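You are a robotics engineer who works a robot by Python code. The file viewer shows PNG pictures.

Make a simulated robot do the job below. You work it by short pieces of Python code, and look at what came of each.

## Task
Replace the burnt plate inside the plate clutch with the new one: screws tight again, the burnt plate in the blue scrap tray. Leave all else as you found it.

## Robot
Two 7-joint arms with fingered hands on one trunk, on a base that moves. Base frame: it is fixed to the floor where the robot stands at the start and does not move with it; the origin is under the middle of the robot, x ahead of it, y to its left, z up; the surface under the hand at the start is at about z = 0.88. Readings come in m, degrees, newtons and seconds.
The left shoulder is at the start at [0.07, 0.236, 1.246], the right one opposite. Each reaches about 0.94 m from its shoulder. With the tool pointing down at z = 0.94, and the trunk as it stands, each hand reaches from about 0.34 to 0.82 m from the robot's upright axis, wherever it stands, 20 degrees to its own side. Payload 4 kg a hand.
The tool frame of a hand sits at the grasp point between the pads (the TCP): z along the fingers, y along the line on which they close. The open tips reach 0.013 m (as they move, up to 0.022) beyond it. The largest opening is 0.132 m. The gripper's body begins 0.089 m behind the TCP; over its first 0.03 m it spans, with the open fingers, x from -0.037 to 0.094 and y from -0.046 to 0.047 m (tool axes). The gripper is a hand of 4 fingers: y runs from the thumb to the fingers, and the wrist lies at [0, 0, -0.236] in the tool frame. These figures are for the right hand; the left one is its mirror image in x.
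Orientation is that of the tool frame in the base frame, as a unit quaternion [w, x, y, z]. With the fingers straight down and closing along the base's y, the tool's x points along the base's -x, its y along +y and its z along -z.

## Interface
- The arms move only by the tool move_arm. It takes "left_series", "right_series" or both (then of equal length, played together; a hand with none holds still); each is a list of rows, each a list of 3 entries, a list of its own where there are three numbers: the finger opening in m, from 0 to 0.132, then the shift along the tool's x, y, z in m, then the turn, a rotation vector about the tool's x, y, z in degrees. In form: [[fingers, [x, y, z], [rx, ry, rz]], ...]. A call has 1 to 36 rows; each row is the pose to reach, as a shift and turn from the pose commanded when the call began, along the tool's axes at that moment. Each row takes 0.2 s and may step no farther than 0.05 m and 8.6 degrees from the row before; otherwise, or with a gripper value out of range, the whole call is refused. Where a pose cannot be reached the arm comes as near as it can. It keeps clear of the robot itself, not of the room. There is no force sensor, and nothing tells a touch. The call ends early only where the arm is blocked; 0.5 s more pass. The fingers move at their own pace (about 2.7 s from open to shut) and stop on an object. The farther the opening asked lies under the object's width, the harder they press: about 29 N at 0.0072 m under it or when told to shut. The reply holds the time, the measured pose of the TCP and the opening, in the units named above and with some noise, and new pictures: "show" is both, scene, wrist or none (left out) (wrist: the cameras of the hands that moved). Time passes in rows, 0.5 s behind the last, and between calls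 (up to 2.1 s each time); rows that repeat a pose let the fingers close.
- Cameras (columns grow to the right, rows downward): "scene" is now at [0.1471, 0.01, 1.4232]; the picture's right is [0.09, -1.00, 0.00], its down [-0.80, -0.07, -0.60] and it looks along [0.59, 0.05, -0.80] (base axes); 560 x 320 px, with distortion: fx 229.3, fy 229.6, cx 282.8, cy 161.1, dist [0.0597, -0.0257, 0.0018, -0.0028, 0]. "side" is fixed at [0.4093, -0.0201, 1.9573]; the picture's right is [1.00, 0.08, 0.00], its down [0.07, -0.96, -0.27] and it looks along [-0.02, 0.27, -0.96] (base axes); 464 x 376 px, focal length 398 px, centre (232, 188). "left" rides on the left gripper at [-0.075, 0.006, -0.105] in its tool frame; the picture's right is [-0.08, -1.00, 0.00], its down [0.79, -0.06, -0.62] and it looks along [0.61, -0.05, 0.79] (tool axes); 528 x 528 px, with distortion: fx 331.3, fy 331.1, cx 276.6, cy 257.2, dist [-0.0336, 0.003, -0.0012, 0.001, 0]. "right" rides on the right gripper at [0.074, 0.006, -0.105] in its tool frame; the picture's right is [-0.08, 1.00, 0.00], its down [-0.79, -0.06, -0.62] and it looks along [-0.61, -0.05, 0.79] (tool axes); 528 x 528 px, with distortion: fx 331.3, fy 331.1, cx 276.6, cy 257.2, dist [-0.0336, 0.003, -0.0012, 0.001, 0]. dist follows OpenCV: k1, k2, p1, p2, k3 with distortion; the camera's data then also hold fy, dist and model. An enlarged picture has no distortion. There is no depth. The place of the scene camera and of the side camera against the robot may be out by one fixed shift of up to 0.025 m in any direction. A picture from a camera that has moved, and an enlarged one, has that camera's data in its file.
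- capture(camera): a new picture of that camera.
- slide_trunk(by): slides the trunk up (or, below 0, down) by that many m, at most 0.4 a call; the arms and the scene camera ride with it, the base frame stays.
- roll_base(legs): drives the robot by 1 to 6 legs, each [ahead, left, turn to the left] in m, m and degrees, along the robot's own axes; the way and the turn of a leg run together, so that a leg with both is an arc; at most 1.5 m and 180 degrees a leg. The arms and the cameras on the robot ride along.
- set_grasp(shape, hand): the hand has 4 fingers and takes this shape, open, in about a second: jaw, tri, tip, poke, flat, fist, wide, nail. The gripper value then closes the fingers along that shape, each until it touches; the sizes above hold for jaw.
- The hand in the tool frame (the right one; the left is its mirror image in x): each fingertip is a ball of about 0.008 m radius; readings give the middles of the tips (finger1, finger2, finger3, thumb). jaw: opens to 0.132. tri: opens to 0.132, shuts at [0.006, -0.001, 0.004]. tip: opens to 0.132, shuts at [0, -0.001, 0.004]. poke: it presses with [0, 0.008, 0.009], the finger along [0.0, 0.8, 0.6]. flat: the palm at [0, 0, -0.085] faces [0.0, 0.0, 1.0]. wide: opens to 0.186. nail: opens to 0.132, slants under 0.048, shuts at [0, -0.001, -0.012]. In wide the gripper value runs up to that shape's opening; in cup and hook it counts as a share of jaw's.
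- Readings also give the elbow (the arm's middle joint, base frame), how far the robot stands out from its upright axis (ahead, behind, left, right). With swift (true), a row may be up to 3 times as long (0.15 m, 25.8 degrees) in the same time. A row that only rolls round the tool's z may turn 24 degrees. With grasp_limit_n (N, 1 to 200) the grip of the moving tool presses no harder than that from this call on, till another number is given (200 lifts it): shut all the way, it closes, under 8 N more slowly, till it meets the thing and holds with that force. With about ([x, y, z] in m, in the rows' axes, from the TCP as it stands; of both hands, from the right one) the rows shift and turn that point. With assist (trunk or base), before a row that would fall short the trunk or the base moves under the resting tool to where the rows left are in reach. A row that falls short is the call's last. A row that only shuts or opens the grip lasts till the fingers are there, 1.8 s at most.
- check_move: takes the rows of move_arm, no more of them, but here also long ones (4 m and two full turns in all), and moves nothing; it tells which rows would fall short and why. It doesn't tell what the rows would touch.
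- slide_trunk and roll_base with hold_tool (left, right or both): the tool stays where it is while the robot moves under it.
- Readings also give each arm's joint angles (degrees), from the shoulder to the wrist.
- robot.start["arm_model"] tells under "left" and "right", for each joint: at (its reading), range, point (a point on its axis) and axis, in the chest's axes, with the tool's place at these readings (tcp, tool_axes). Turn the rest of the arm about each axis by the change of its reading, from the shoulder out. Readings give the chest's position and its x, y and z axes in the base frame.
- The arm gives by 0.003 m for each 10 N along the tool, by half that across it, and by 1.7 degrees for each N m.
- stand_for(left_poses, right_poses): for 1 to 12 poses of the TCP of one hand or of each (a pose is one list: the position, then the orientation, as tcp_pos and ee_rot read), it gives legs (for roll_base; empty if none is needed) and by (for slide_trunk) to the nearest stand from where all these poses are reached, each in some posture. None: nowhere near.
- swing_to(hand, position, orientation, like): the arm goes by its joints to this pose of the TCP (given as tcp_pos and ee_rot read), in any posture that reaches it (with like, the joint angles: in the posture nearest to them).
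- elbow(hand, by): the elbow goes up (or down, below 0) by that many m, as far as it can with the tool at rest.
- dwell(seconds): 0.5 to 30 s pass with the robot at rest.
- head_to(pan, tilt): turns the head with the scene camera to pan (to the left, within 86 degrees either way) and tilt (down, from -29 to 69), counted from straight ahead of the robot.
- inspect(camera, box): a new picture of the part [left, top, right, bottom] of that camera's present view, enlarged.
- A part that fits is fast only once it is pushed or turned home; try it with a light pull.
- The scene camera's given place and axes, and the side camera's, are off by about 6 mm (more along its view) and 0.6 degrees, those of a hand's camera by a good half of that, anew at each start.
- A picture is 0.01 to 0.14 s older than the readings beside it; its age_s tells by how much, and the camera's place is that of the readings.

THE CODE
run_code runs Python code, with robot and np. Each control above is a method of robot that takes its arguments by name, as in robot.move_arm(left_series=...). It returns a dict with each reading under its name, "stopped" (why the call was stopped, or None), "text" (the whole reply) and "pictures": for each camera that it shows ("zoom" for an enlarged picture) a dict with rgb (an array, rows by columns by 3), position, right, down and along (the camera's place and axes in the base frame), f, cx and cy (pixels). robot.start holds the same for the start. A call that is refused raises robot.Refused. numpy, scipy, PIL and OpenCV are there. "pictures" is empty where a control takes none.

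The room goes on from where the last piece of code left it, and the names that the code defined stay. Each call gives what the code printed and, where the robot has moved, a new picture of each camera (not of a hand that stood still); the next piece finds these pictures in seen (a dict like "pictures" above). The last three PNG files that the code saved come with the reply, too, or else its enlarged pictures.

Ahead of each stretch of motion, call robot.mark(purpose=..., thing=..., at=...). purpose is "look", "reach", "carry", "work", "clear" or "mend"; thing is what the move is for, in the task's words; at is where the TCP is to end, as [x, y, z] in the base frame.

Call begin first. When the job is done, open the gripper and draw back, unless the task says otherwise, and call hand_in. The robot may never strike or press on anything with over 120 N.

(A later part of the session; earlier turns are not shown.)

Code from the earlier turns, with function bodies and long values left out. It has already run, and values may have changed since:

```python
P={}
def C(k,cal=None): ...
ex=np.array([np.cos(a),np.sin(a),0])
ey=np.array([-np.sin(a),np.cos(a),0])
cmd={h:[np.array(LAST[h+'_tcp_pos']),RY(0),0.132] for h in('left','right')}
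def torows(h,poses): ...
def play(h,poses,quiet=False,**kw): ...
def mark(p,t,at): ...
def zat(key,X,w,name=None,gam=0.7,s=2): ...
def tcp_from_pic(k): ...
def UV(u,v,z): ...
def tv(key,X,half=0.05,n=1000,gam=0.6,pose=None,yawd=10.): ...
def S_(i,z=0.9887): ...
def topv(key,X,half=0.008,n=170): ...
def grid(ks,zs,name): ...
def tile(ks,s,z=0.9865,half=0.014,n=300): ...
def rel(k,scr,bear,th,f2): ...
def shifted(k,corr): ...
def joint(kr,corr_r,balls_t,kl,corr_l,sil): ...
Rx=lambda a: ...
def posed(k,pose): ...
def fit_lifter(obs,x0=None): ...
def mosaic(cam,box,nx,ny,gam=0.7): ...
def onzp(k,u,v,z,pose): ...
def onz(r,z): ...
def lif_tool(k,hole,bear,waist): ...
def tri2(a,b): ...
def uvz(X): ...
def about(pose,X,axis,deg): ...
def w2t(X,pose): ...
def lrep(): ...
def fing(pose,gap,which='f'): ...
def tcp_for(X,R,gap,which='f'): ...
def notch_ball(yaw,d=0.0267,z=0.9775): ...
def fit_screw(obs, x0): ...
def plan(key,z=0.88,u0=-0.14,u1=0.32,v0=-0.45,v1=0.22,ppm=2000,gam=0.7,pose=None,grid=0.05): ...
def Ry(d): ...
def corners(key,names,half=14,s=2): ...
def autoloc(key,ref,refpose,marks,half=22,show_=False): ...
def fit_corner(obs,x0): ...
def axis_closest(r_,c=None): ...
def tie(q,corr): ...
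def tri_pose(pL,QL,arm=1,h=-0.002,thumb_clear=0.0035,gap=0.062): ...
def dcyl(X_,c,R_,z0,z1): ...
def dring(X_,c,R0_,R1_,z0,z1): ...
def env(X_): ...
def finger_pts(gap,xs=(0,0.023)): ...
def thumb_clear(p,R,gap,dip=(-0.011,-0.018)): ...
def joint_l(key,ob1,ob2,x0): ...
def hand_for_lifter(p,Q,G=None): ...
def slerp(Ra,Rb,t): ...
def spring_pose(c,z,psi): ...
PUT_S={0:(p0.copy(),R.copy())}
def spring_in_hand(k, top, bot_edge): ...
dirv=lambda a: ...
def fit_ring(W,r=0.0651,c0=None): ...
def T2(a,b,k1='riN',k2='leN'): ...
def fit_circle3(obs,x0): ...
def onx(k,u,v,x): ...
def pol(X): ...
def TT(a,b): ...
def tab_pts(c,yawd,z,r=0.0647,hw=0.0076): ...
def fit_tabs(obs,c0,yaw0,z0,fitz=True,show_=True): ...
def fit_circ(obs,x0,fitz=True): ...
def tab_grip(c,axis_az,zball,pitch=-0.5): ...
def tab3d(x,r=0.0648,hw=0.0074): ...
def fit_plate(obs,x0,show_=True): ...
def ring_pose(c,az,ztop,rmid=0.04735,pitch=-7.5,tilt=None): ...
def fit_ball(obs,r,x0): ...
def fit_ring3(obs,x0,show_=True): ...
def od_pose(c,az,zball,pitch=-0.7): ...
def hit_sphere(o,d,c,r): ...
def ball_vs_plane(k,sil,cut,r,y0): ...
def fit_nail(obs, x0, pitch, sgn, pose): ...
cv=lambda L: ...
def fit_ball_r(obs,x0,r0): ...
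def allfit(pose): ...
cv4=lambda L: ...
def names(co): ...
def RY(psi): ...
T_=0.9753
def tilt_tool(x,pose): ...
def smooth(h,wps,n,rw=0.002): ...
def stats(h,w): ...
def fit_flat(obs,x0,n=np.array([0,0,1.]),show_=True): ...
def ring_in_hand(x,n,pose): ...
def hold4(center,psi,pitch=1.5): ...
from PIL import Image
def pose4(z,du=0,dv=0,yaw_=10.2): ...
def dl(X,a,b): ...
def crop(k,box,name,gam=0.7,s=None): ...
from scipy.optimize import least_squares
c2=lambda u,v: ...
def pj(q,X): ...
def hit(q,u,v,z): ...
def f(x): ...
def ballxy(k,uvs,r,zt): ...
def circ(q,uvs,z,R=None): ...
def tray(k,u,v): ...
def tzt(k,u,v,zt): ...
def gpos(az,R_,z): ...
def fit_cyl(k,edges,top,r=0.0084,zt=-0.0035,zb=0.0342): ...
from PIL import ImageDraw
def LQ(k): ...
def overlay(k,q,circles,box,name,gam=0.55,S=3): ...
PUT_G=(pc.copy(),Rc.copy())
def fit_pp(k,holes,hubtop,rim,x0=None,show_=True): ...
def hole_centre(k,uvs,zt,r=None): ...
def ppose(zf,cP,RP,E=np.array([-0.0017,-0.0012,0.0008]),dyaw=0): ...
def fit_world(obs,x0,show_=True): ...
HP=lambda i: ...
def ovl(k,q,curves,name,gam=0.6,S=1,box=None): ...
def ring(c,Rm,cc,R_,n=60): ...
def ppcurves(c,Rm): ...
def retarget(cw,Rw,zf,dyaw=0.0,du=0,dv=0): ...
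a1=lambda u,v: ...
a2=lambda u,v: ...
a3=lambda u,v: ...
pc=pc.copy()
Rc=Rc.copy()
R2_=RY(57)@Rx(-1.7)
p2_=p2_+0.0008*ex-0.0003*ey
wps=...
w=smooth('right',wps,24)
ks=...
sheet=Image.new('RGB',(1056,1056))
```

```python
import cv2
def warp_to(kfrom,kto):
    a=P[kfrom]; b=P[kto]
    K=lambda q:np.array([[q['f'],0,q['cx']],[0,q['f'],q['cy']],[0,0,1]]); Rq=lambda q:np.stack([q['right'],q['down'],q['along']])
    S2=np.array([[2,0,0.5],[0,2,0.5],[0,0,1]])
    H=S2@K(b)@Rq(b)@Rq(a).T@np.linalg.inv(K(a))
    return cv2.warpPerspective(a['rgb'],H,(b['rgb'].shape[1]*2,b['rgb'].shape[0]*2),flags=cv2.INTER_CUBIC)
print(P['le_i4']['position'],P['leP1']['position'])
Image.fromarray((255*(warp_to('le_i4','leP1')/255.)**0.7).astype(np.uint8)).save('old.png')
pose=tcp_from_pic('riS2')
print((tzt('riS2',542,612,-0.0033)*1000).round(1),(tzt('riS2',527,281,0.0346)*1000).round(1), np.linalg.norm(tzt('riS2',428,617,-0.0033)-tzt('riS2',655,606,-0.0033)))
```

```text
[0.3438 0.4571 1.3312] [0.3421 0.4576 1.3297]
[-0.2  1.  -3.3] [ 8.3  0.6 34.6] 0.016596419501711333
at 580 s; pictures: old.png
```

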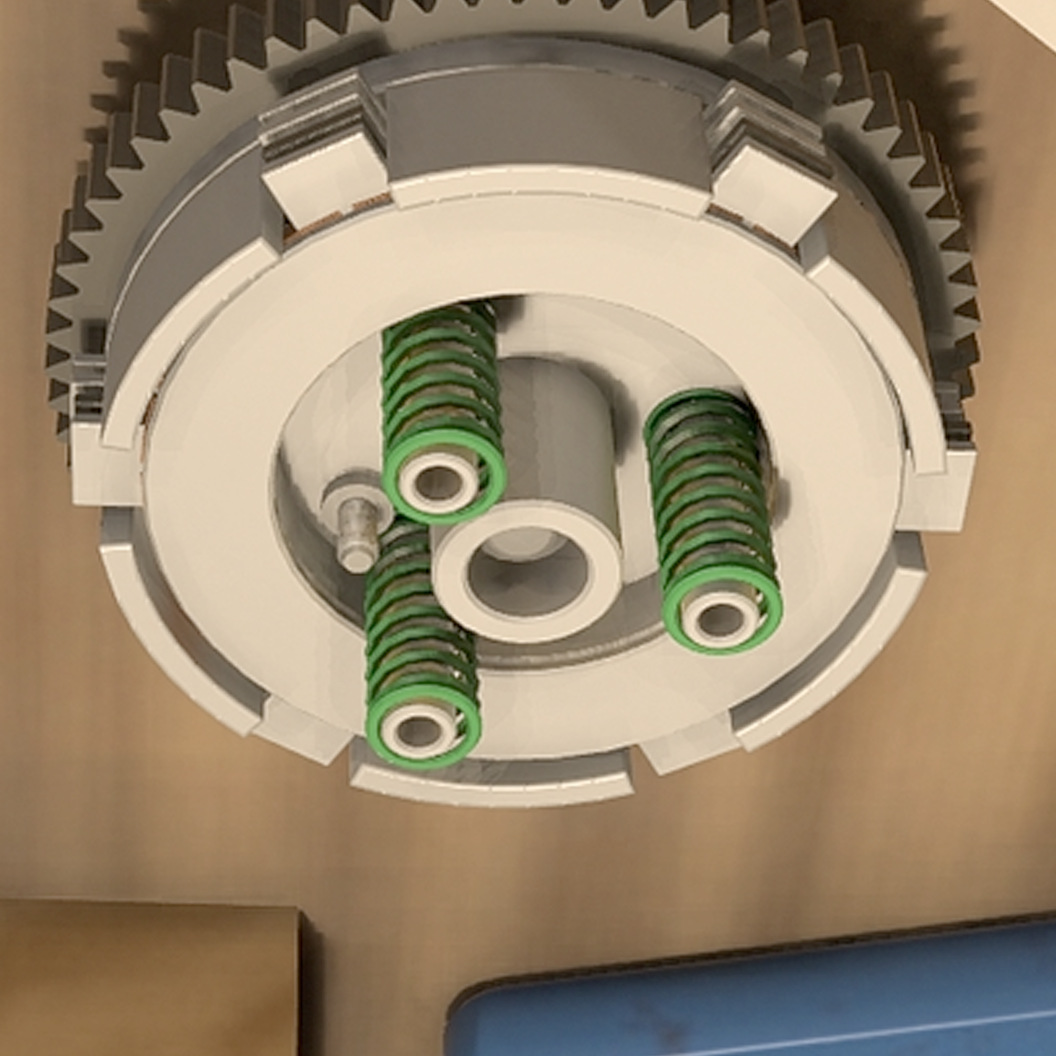

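```python
def spring_over(i,psi,zb,B=np.array([0,-0.001,0.0346]),E=np.array([-0.0016,-0.0008,0.0008])):
    R=RY(psi)@Rx(-1.9); return S_(i,zb)-R@B-E,R
pc,Rc,g=cmd['right']; pc=pc.copy(); Rc=Rc.copy()
pa=pc+Rc@np.array([-0.0003,0.0013,0])
mark('reach','spring',pa)
r=play('right',[(pa,Rc,0.03)]+[(pa,Rc,0.008)]*4,True,grasp_limit_n=3)
pT,RT_=spring_over(1,105,T_+0.004)
wps=[(pa+[0,0,0.025],Rc,0.008),(UV(0.185,-0.115,0.985),RY(65)@Rx(-1.8),0.008),(UV(0.06,-0.02,1.025),RY(95)@Rx(-1.9),0.008),(pT+[0,0,0.006],RT_,0.008),(pT,RT_,0.008)]
w=smooth('right',wps,24); stats('right',w)
for p,R,g in w: print(uvz(p).round(0),end=' ')
print(robot.check_move(right_series=torows('right',w))['text'])
mark('carry','spring',pT-[0,0,0.04])
r=play('right',w)
zat('riS3',S_(1,0.99),200,'riS3.png',0.7)
zat('leS3',S_(1,0.99),66,'leS3.png',0.7)
```

```text
rows 24 max step 0.0277 max turn 4.94 max horiz acc 0.2
[ 230. -143.  914.] [ 230. -143.  917.] [ 230. -143.  922.] [ 230. -143.  929.] [ 230. -143.  938.] [ 227. -141.  949.] [ 217. -135.  962.] [ 202. -126.  975.] [ 184. -114.  986.] [ 167. -102.  995.] [ 148.  -87. 1004.] [ 127.  -71. 1012.] [ 106.  -54. 1019.] [  85.  -38. 1023.] [  65.  -24. 1025.] [  45.  -10. 1025.] [  23.    3. 1024.] [   6.   14. 1023.] [  -5.   20. 1022.] [ -10.   23. 1020.] [ -12.   24. 1019.] [ -12.   24. 1017.] [ -12.   24. 1014.] [ -12.   24. 1013.] every row is in reach
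right fingertips at the last pose, as now bent (base frame): [[0.338, 0.111, 1.022], [0.41, 0.154, 1.01], [0.329, 0.156, 1.021], [0.439, 0.161, 1.01]]
right t 587.5 pos [0.4224 0.1581 1.0131] yaw 104.9 err mm [-2.6158  0.8854 -0.0141] rot err [-0.06 -0.11 -0.14] gap 0.0128 stopped None
   tips [[0.0236, 0.0923, -0.0039], [-0.0004, 0.0143, 0.0047], [-0.0224, 0.0915, -0.0023], [0.0004, -0.0159, 0.0033]] j [118.8, 7.7, -109.1, 104.0, -68.2, 25.7, 9.5] chest [0.0038, 0.0021, 1.2455]
at 587 s; pictures: scene, right, side, riS3.png, leS3.png
```

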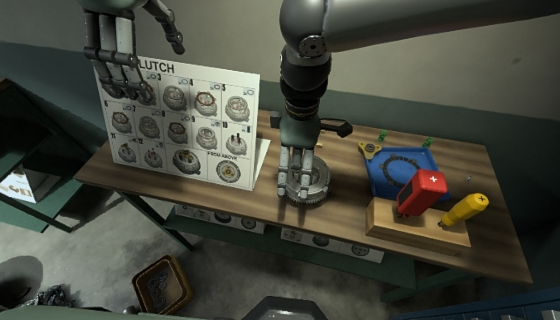

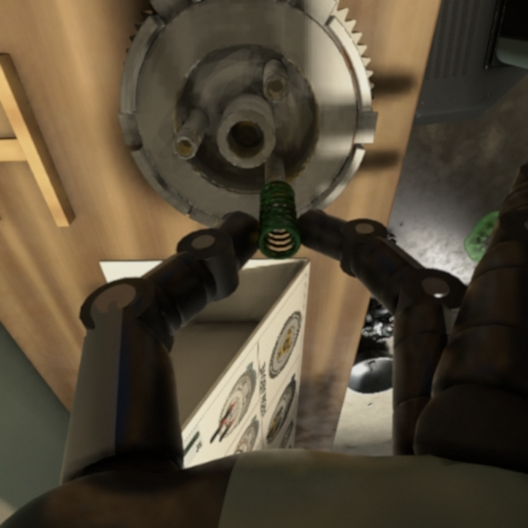

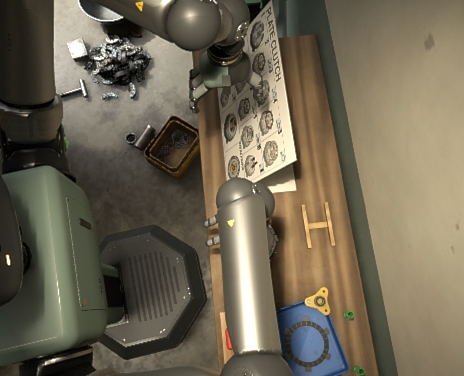

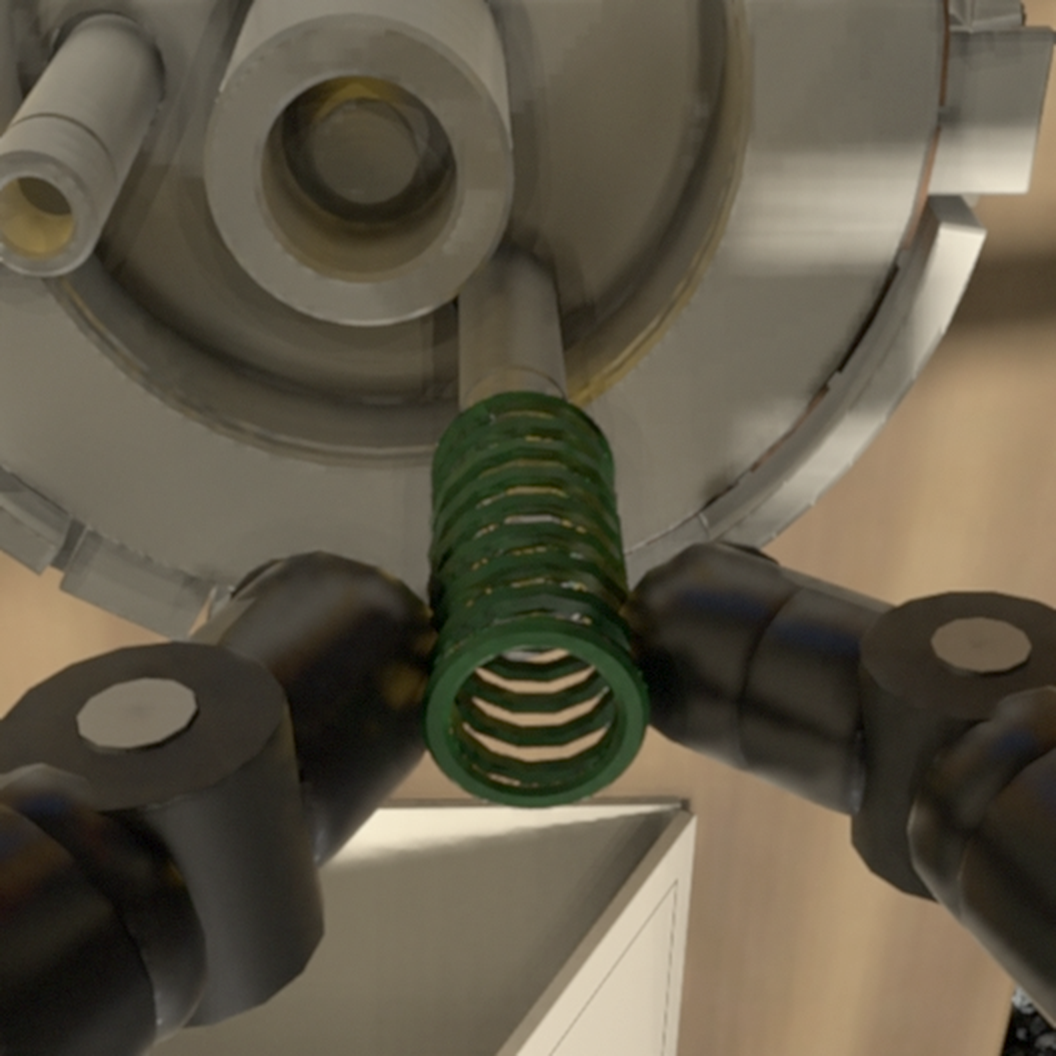

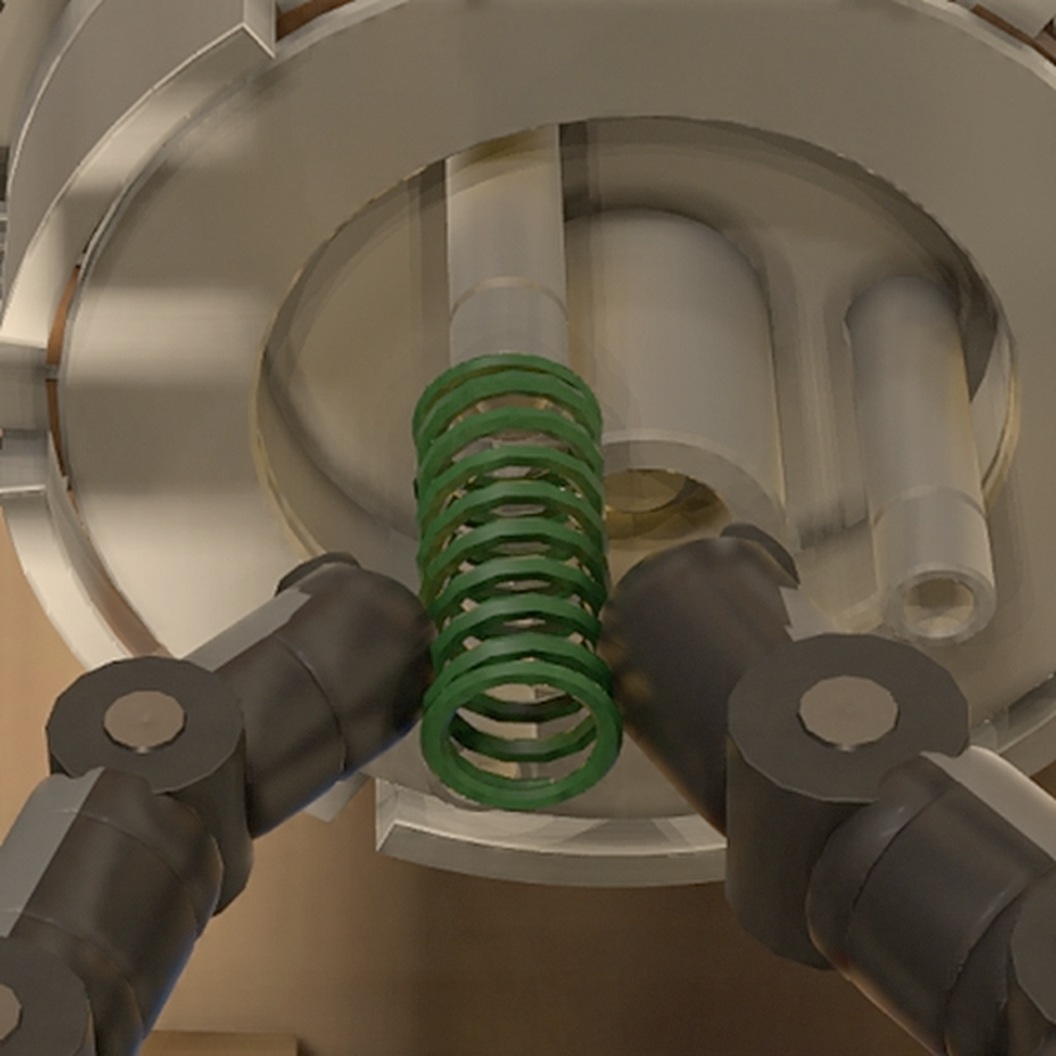

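```python
def rayq(q,u,v):
    d=q['along']+q['right']*((u/2-0.25-q['cx'])/q['f'])+q['down']*((v/2-0.25-q['cy'])/q['f']); return q['position'],d/np.linalg.norm(d)
def shiftcam(q,X,uv):
    q=dict(q); o,d=rayq(q,*uv); q['position']=o+((X-o)-((X-o)@d)*d); return q
def spring_fit(views,x0,L=0.0377,r=0.0084):
    """views: (q, top centre uv, near bottom edge uv or None). returns top, bottom"""
    def f(x):
        Tp=x[:3]; a=np.array([x[3],x[4],-1.]); a/=np.linalg.norm(a); B=Tp+a*L; out=[]
        for q,t,b in views:
            if t is not None: out+=list((pj(q,Tp)-t)/(2*q['f'])*np.linalg.norm(Tp-q['position'])*1000)
            if b is not None:
                h=q['position']-B; h-=a*(h@a); h/=np.linalg.norm(h); out+=list((pj(q,B+h*r)-b)/(2*q['f'])*np.linalg.norm(B-q['position'])*1000)
        return out
    s=least_squares(f,[*x0,0,0],x_scale=[1e-3]*3+[0.02]*2); a=np.array([s.x[3],s.x[4],-1.]); a/=np.linalg.norm(a)
    print('top',uvz(s.x[:3]).round(1),'foot',uvz(s.x[:3]+a*L).round(1),'res',np.round(s.fun,1)); return s.x[:3],s.x[:3]+a*L
qr=shiftcam(C('riS3'),S_(0,T_),(37,217)); ql=shiftcam(C('leS3'),S_(0,T_),(938,602))
Tp,Bt=spring_fit([(qr,(537,717),(524,392)),(ql,(521,738),(508,353))],S_(1,1.017))
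print('foot - post',uvz(Bt)-uvz(S_(1,T_)))
print(pj(qr,S_(1,T_-0.012)),pj(ql,S_(1,T_-0.012)))
```

```text
top [ -13.6   22.  1016.8] foot [-13.9  22.7 979.1] res [-0.  -0.1 -0.3  0.2  0.  -0.2 -0.3  0.2]
foot - post [-0.4 -0.6  3.8]
[515.4883 410.4979] [508.9829 305.8784]
at 587 s; pictures: none, as the robot has not moved
```

```python
pc,Rc,g=cmd['right']; pc=pc.copy(); Rc=Rc.copy()
d=S_(1,0)-Bt; d[2]=0
w=[(pc+d*min(1,i/1.5+0.4)+np.array([0,0,-dz]),Rc,0.008) for i,dz in enumerate([0.0005,0.002,0.0045,0.008,0.013,0.02,0.027,0.033,0.038,0.0405,0.041])]
r=play('right',w)
zat('leS4',S_(1,0.97),66,'leS4.png',0.7)
```

```text
right t 589.9 pos [0.423  0.1583 0.9731] yaw 104.9 err mm [-2.3502  0.4334  0.9859] rot err [-0.06 -0.11 -0.14] gap 0.0127 stopped None
   tips [[0.0236, 0.0923, -0.0039], [-0.0004, 0.0143, 0.0047], [-0.0224, 0.0915, -0.0023], [0.0004, -0.0159, 0.0033]] j [114.5, 7.0, -111.4, 103.9, -66.3, 20.9, 9.6] chest [0.0036, 0.0022, 1.2455]
at 590 s; pictures: scene, right, side, leS4.png
```

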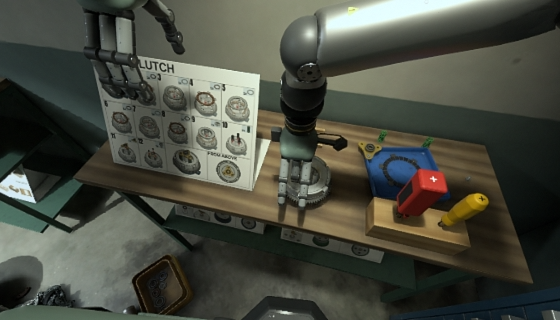

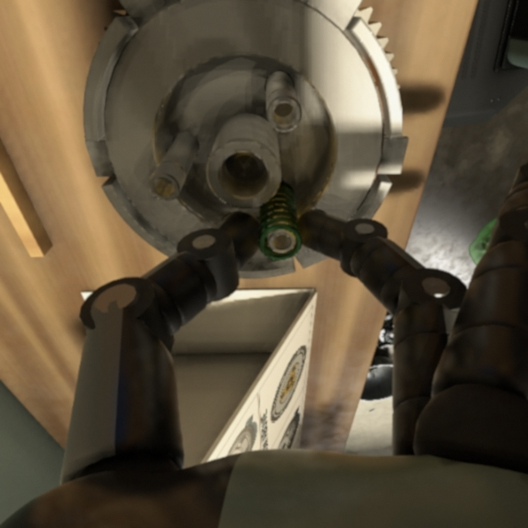

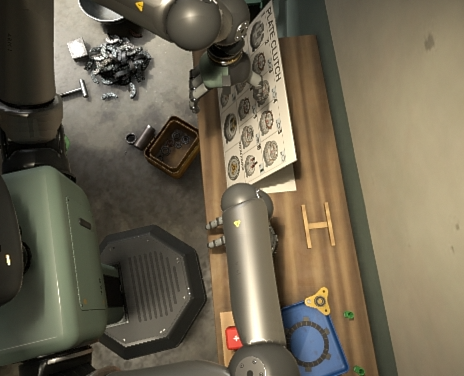

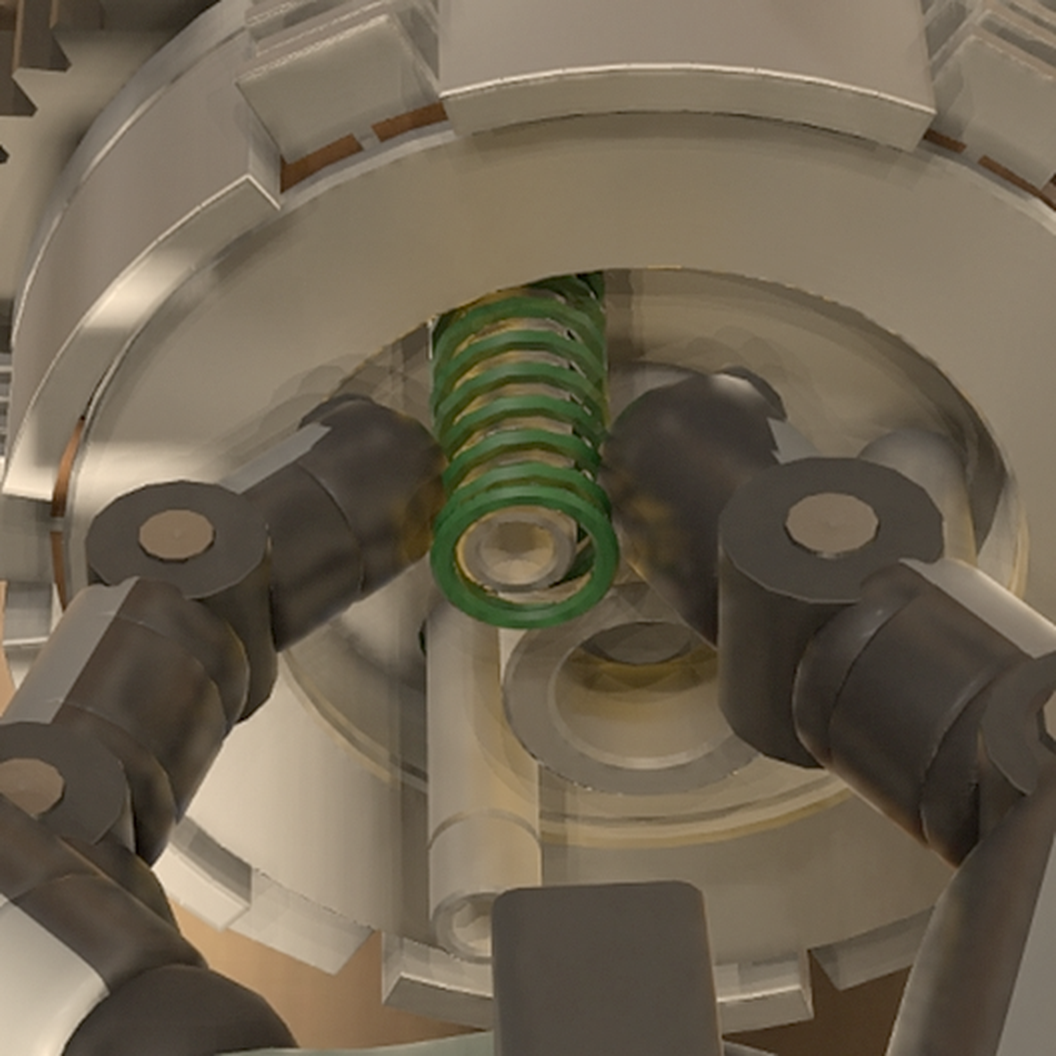

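```python
pc,Rc,g=cmd['right']; pc=pc.copy(); Rc=Rc.copy()
mark('clear','spring',pc+[0,0,0.03])
r=play('right',[(pc,Rc,0.028)],True)
R2_=RY(24)@Rx(-1.7); p2_=UV(0.2287,-0.2032,0.9135)
mark('reach','spring',p2_)
wps=[(pc+[0,0,0.014],Rc,0.028),(pc+[0,0,0.028],Rc,0.029),(UV(0.06,-0.04,1.008),RY(80)@Rx(-1.7),0.031),(UV(0.185,-0.165,0.98),RY(34)@Rx(-1.7),0.031),(p2_+[0,0,0.032],R2_,0.031),(p2_+[0,0,0.015],R2_,0.031),(p2_,R2_,0.03)]
w=smooth('right',wps,26); stats('right',w)
print(robot.check_move(right_series=torows('right',w))['text'])
r=play('right',w)
zat('riS5',cmd['right'][0]-[0,0,0.008],200,'riS5.png',0.7)
```

```text
rows 26 max step 0.0305 max turn 7.34 max horiz acc 0.26
every row is in reach
right fingertips at the last pose, as now bent (base frame): [[0.638, 0.058, 0.929], [0.691, -0.004, 0.91], [0.679, 0.078, 0.93], [0.709, -0.046, 0.91]]
right t 597.2 pos [ 0.7002 -0.0238  0.9143] yaw 24.2 err mm [-0.9108  0.7996  0.8   ] rot err [0.15 0.13 0.24] gap 0.0283 stopped None
   tips [[0.023, 0.1014, -0.0122], [0.0006, 0.0231, 0.0054], [-0.0232, 0.1016, -0.0123], [-0.0003, -0.0245, 0.0048]] j [103.0, 24.0, -122.9, 64.9, -68.2, 23.7, 36.0] chest [0.0052, 0.0018, 1.2471]
at 597 s; pictures: scene, right, side, riS5.png
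```

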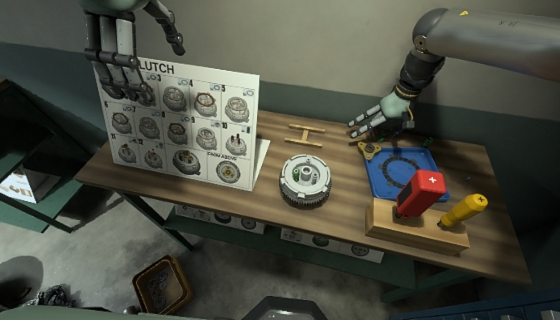

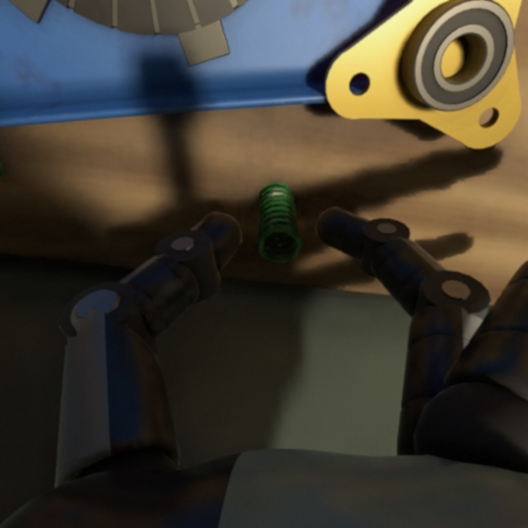

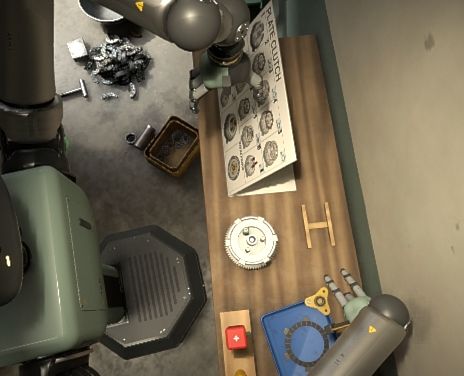

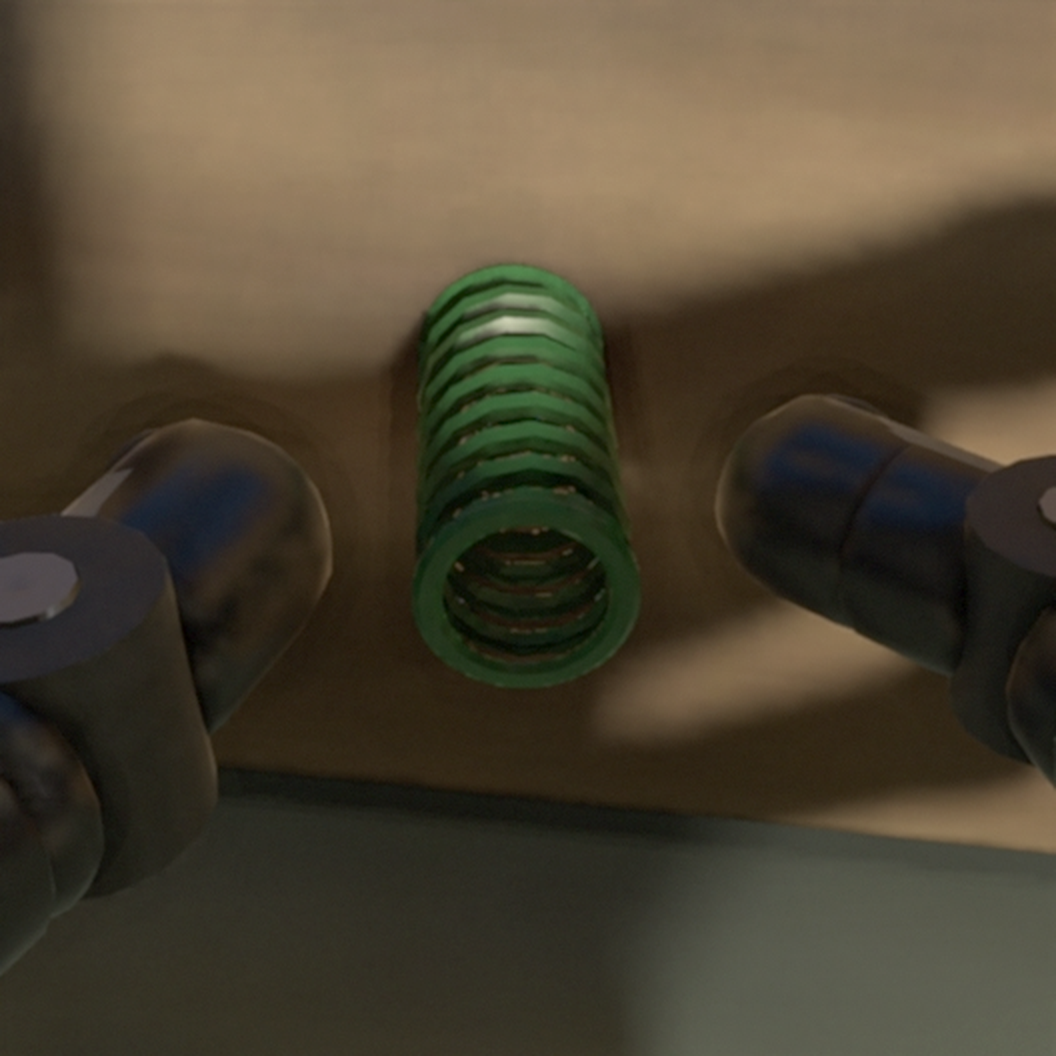

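```python
a=tzt('riS5',527,594,-0.004); b=tzt('riS5',511,263,0.0339); print((a*1000).round(1),(b*1000).round(1), np.linalg.norm(tzt('riS5',412,598,-0.004)-tzt('riS5',641,590,-0.004)))
pc,Rc,g=cmd['right']; pc=pc.copy(); Rc=Rc.copy()
dx=((a[0]+b[0]-0.0084)/2-0.0002); dy=a[1]+0.0003
assert abs(dx)<0.003 and abs(dy)<0.003
pa=pc+Rc@np.array([dx,dy,0])
r=play('right',[(pa,Rc,0.03)]+[(pa,Rc,0.008)]*4,True,grasp_limit_n=3)
pT,RT_=spring_over(2,55,T_+0.004,B=np.array([0,-0.001,0.0339]),E=np.array([-0.0022,-0.0012,0.0008]))
wps=[(pa+[0,0,0.025],Rc,0.008),(UV(0.19,-0.17,0.985),RY(30)@Rx(-1.8),0.008),(UV(0.065,-0.07,1.025),RY(48)@Rx(-1.9),0.008),(pT+[0,0,0.006],RT_,0.008),(pT,RT_,0.008)]
w=smooth('right',wps,23); stats('right',w)
for p,R,g in w: print(uvz(p).round(0),end=' ')
print(robot.check_move(right_series=torows('right',w))['text'])
mark('carry','spring',pT-[0,0,0.04])
r=play('right',w)
zat('riS6',S_(2,0.99),260,'riS6.png',0.7)
zat('leS6',S_(2,0.99),66,'leS6.png',0.7)
zat('scS6',S_(2,0.99),50,'scS6.png',0.7)
```

```text
[-0.7 -0.1 -4. ] [ 7.7 -0.8 33.9] 0.016709559310261423
rows 23 max step 0.0296 max turn 3.11 max horiz acc 0.22
[ 230. -203.  914.] [ 230. -203.  917.] [ 230. -203.  923.] [ 230. -203.  931.] [ 229. -203.  941.] [ 225. -199.  953.] [ 214. -190.  967.] [ 197. -176.  980.] [ 181. -162.  990.] [ 162. -147. 1000.] [ 141. -129. 1009.] [ 119. -111. 1017.] [  97.  -93. 1022.] [  75.  -77. 1025.] [  54.  -63. 1025.] [  30.  -48. 1024.] [  10.  -35. 1023.] [  -3.  -28. 1022.] [  -9.  -24. 1020.] [ -11.  -23. 1019.] [ -11.  -23. 1016.] [ -11.  -23. 1013.] [ -11.  -23. 1012.] every row is in reach
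right fingertips at the last pose, as now bent (base frame): [[0.343, 0.146, 1.021], [0.422, 0.119, 1.009], [0.371, 0.183, 1.02], [0.446, 0.102, 1.01]]
right t 603.9 pos [0.4317 0.1125 1.0124] yaw 54.9 err mm [-2.0458  0.8652 -0.0145] rot err [ 0.17  0.   -0.08] gap 0.014 stopped None
   tips [[0.0233, 0.0934, -0.0045], [-0.0009, 0.013, 0.0037], [-0.0227, 0.0905, -0.0043], [0.0002, -0.0169, 0.0026]] j [119.6, 16.4, -110.1, 112.2, -67.1, 22.9, 58.6] chest [0.0031, 0.0026, 1.2449]
at 604 s; pictures: scene, right, side, riS6.png, leS6.png, scS6.png
```

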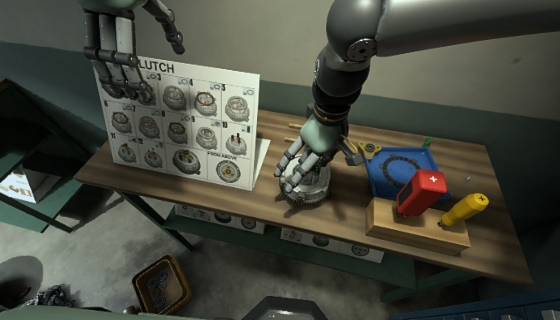

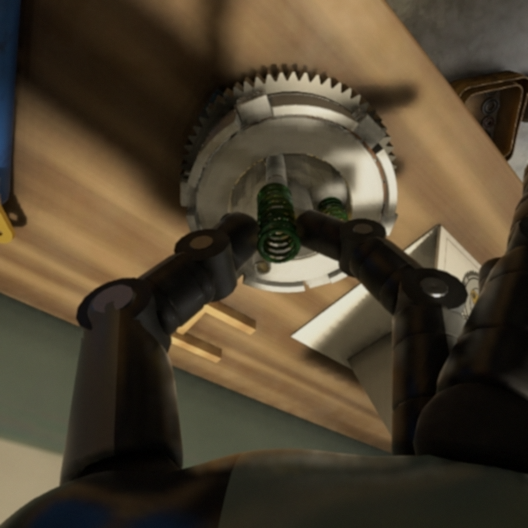

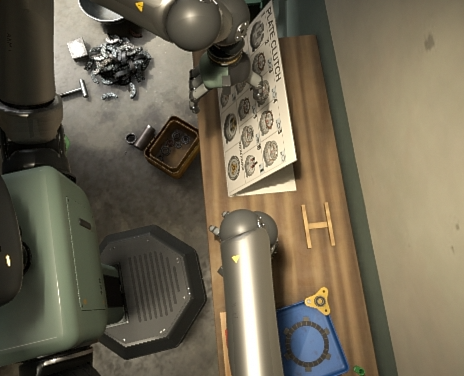

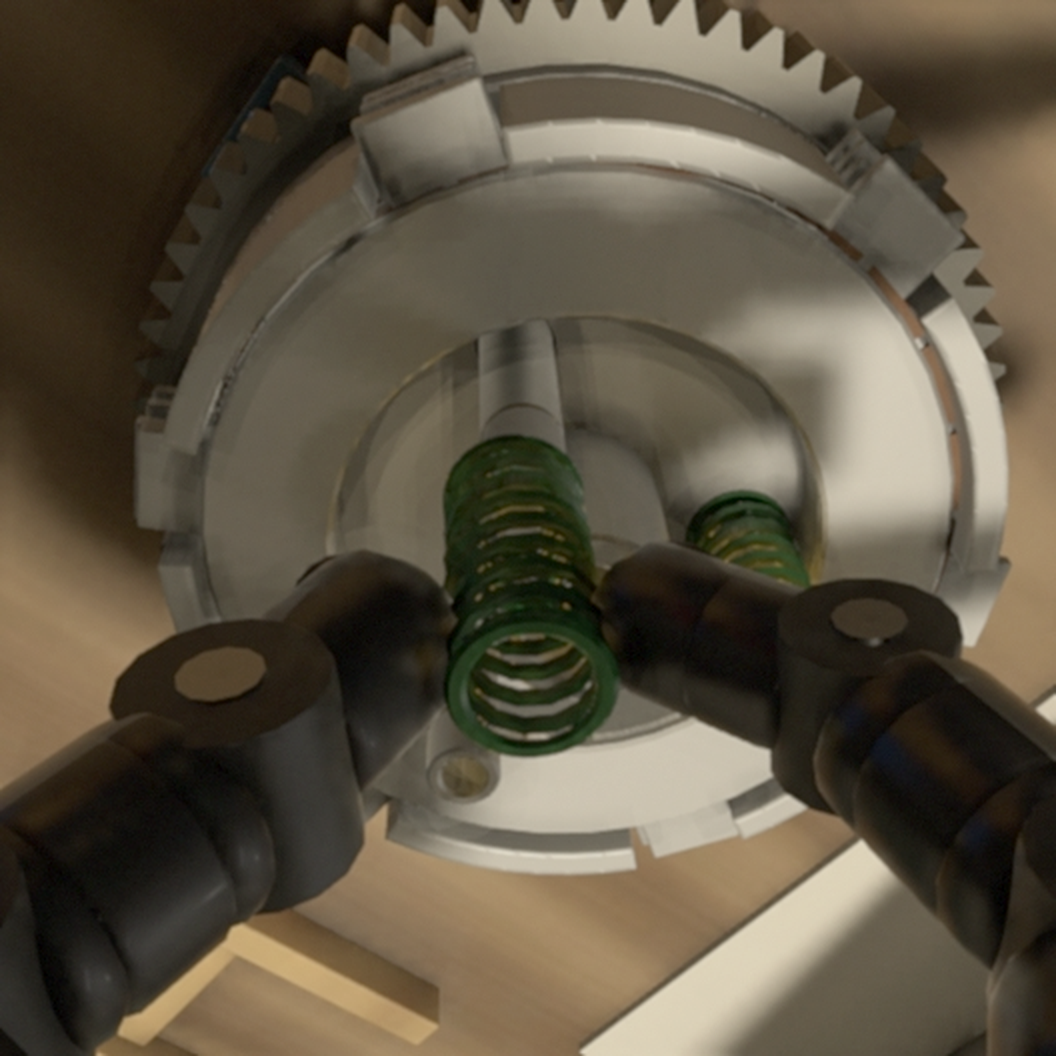

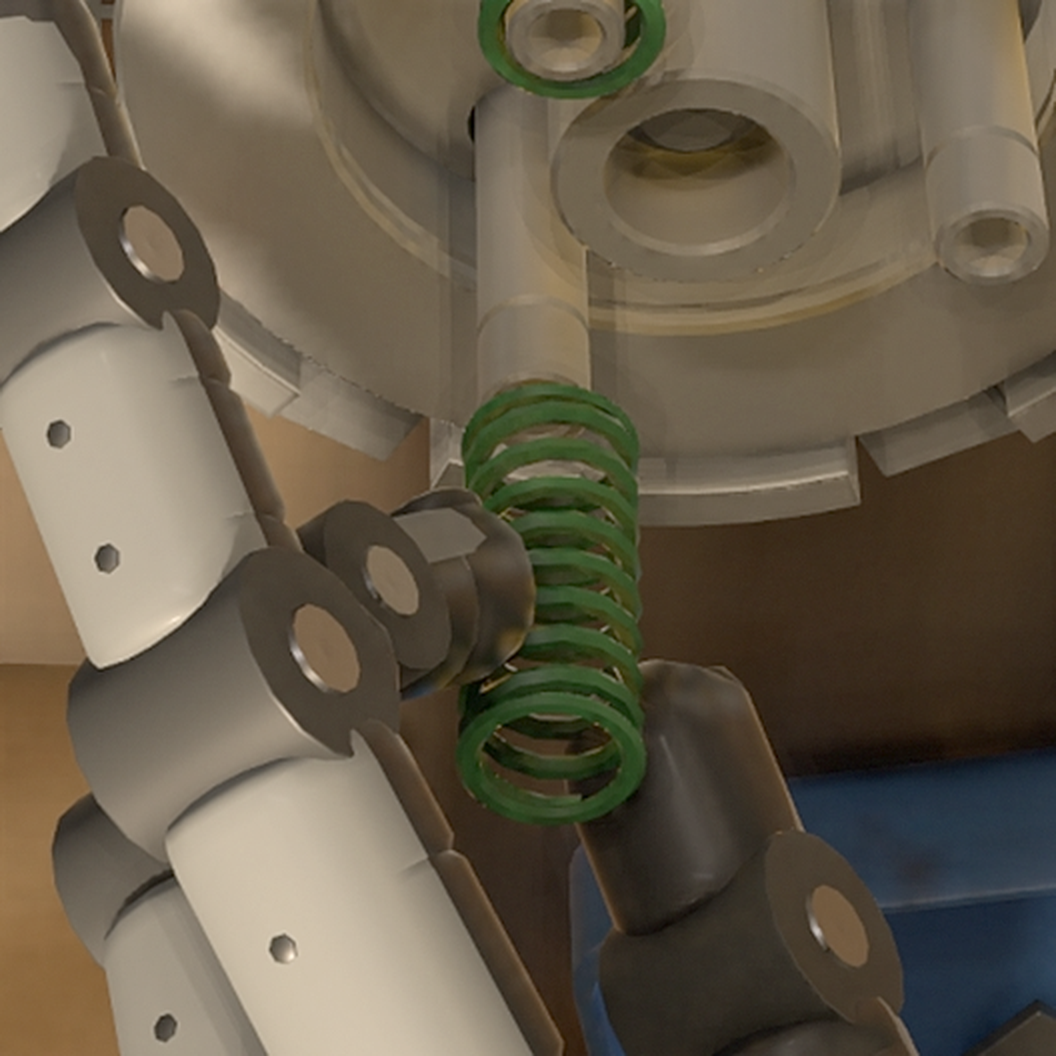

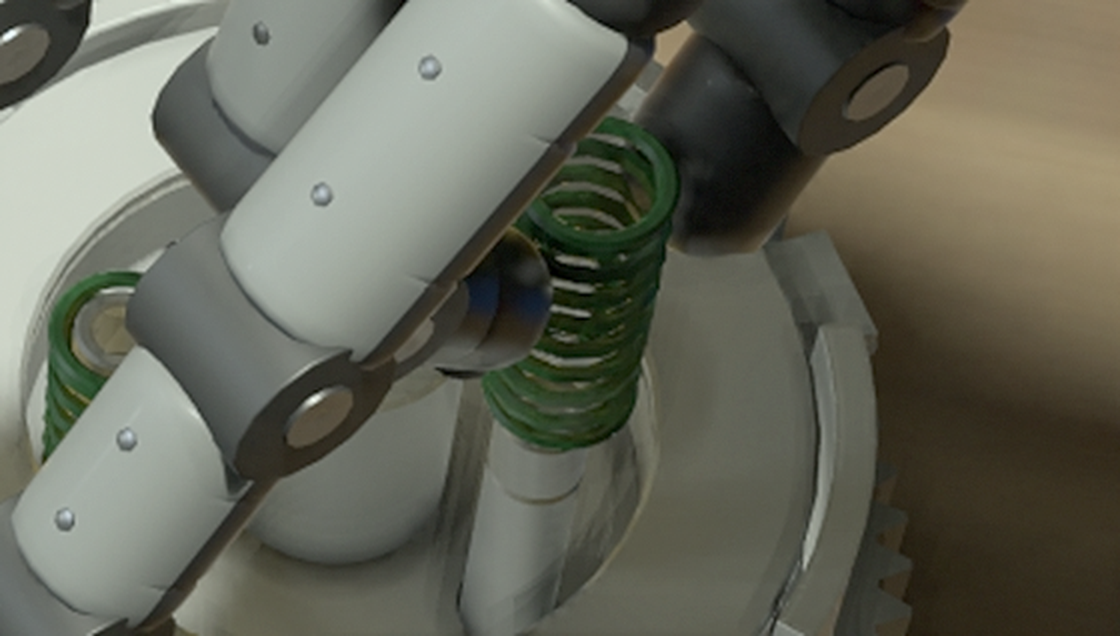

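```python
qr=shiftcam(C('riS6'),S_(0,T_),(464,775)); ql=shiftcam(C('leS6'),(S_(0,T_)+S_(1,T_))/2,((989+563)/2+0.0,(244+37)/2)); ql=tie(C('leS6'),[(S_(0,T_),989,244),(S_(1,T_),563,37)])
Tp,Bt=spring_fit([(qr,(533,687),(512,436)),(ql,(552,761),(549,381))],S_(2,1.017))
print('foot - post',uvz(Bt)-uvz(S_(2,T_)))
print(pj(qr,S_(2,T_-0.012)),pj(ql,S_(2,T_-0.012)),pj(qr,S_(2,T_)),pj(ql,S_(2,T_)))
```

```text
tie mm [-0.57  0.16] [-0.5  0.6  0.5 -0.6]
top [ -12.5  -23.6 1017.5] foot [-11.8 -23.4 979.8] res [-0.2  0.   0.1  0.1 -0.1 -0.3 -0.   0.2]
foot - post [ 1.6 -0.1  4.5]
[522.8285 433.5945] [529.363  321.9624] [525.822  477.1615] [531.6402 411.4185]
at 604 s; pictures: none, as the robot has not moved
```

```python
pc,Rc,g=cmd['right']; pc=pc.copy(); Rc=Rc.copy()
d=S_(2,0)-Bt; d[2]=0; d*=0.9
w=[(pc+d*min(1,i/2+0.5)+np.array([0,0,-dz]),Rc,0.008) for i,dz in enumerate([0.0002,0.001,0.0025,0.005,0.0085,0.0135,0.02,0.027,0.033,0.038,0.0407,0.0412])]
r=play('right',w)
zat('leS7',S_(2,0.97),66,'leS7.png',0.7)
```

```text
right t 606.5 pos [0.4315 0.1108 0.9725] yaw 54.9 err mm [-0.8418 -0.6924  1.2855] rot err [ 0.01  0.05 -0.08] gap 0.014 stopped None
   tips [[0.0233, 0.0934, -0.0045], [-0.0009, 0.013, 0.0037], [-0.0227, 0.0905, -0.0043], [0.0002, -0.0169, 0.0026]] j [115.9, 15.4, -113.0, 112.3, -64.5, 18.1, 59.0] chest [0.0034, 0.0027, 1.2447]
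at 607 s; pictures: scene, right, side, leS7.png
```

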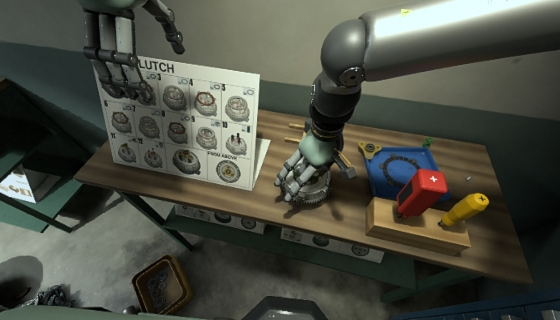

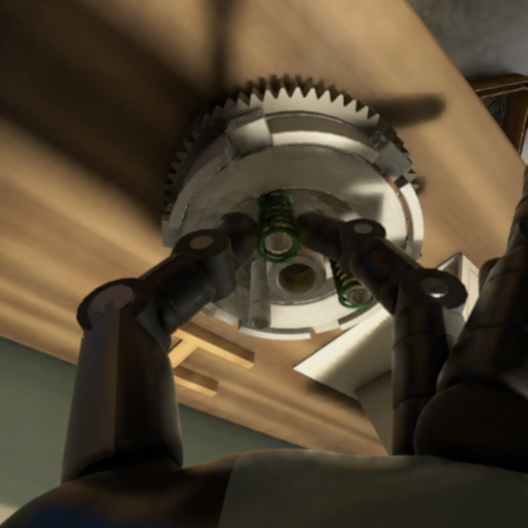

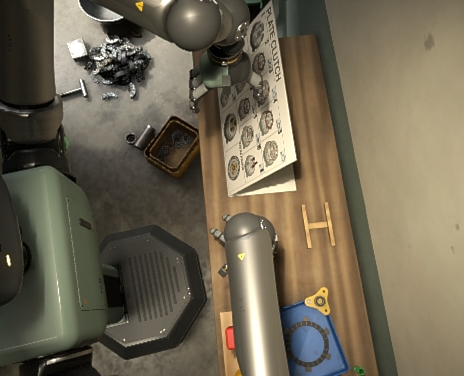

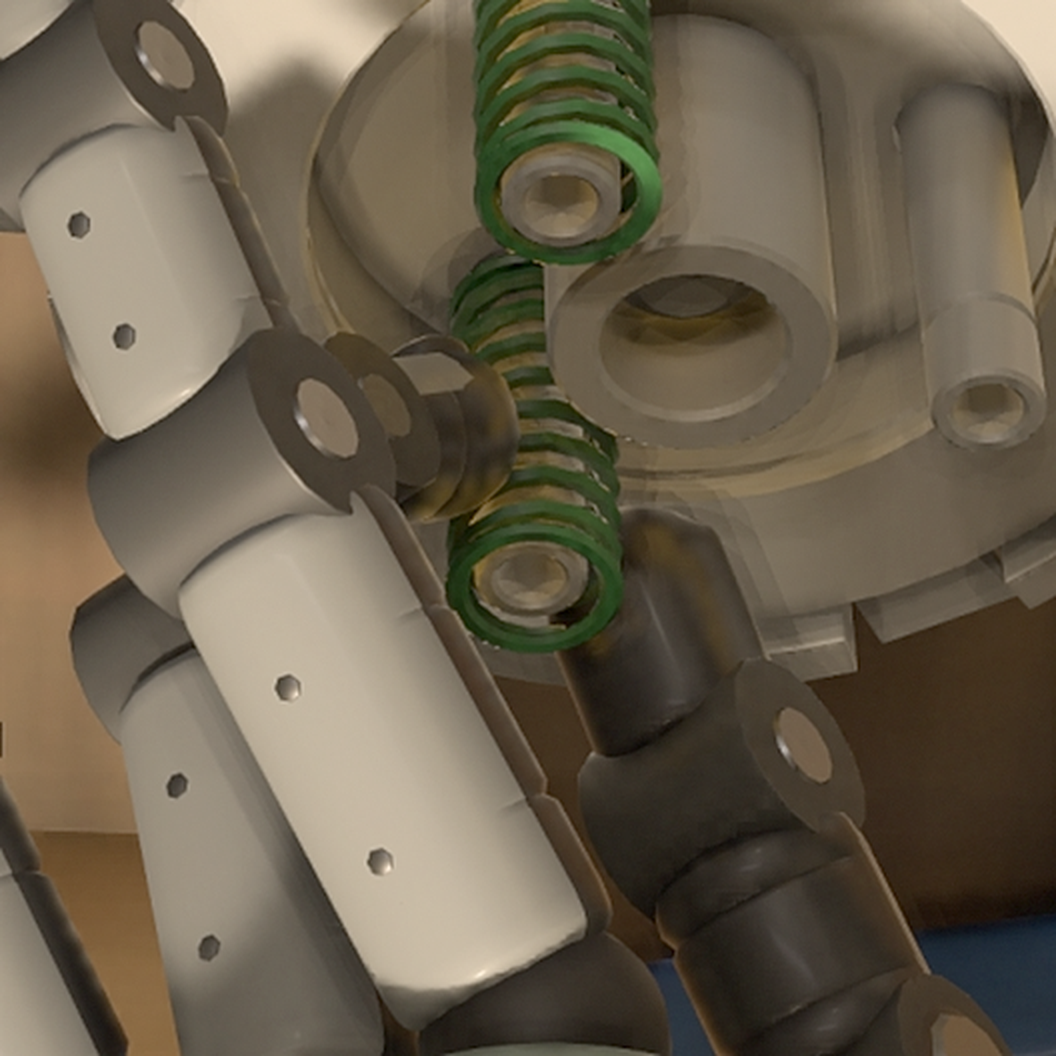

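```python
pc,Rc,g=cmd['right']; pc=pc.copy(); Rc=Rc.copy()
mark('clear','spring',pc+[0,0,0.03])
r=play('right',[(pc,Rc,0.028)],True)
R2_=RY(28)@Rx(-2.0); p2_=PUT_G[0]+np.array([0,0,0.0005])
mark('reach','spring',p2_)
wps=[(pc+[0,0,0.014],Rc,0.028),(pc+[0,0,0.028],Rc,0.029),(UV(0.06,-0.085,1.008),RY(48)@Rx(-1.7),0.031),(UV(0.195,-0.28,0.98),RY(31)@Rx(-1.9),0.031),(p2_+[0,0,0.032],R2_,0.031),(p2_+[0,0,0.015],R2_,0.031),(p2_,R2_,0.03)]
w=smooth('right',wps,27); stats('right',w)
print(robot.check_move(right_series=torows('right',w))['text'])
r=play('right',w)
zat('riS8',cmd['right'][0]-[0,0,0.008],200,'riS8.png',0.6)
```

```text
rows 27 max step 0.0329 max turn 2.29 max horiz acc 0.28
every row is in reach
right fingertips at the last pose, as now bent (base frame): [[0.657, -0.075, 0.93], [0.715, -0.135, 0.911], [0.698, -0.054, 0.93], [0.736, -0.174, 0.91]]
right t 614.3 pos [ 0.725  -0.1546  0.9132] yaw 27.7 err mm [-1.9711 -0.5652 -0.2304] rot err [ 0.01 -0.02 -0.34] gap 0.0295 stopped None
   tips [[0.0227, 0.1016, -0.0116], [-0.0001, 0.0229, 0.0053], [-0.0229, 0.1022, -0.0118], [0.0001, -0.0247, 0.0041]] j [105.7, 35.7, -128.8, 64.8, -67.2, 25.4, 20.2] chest [0.0052, 0.0012, 1.2465]
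at 614 s; pictures: scene, right, side, riS8.png
```

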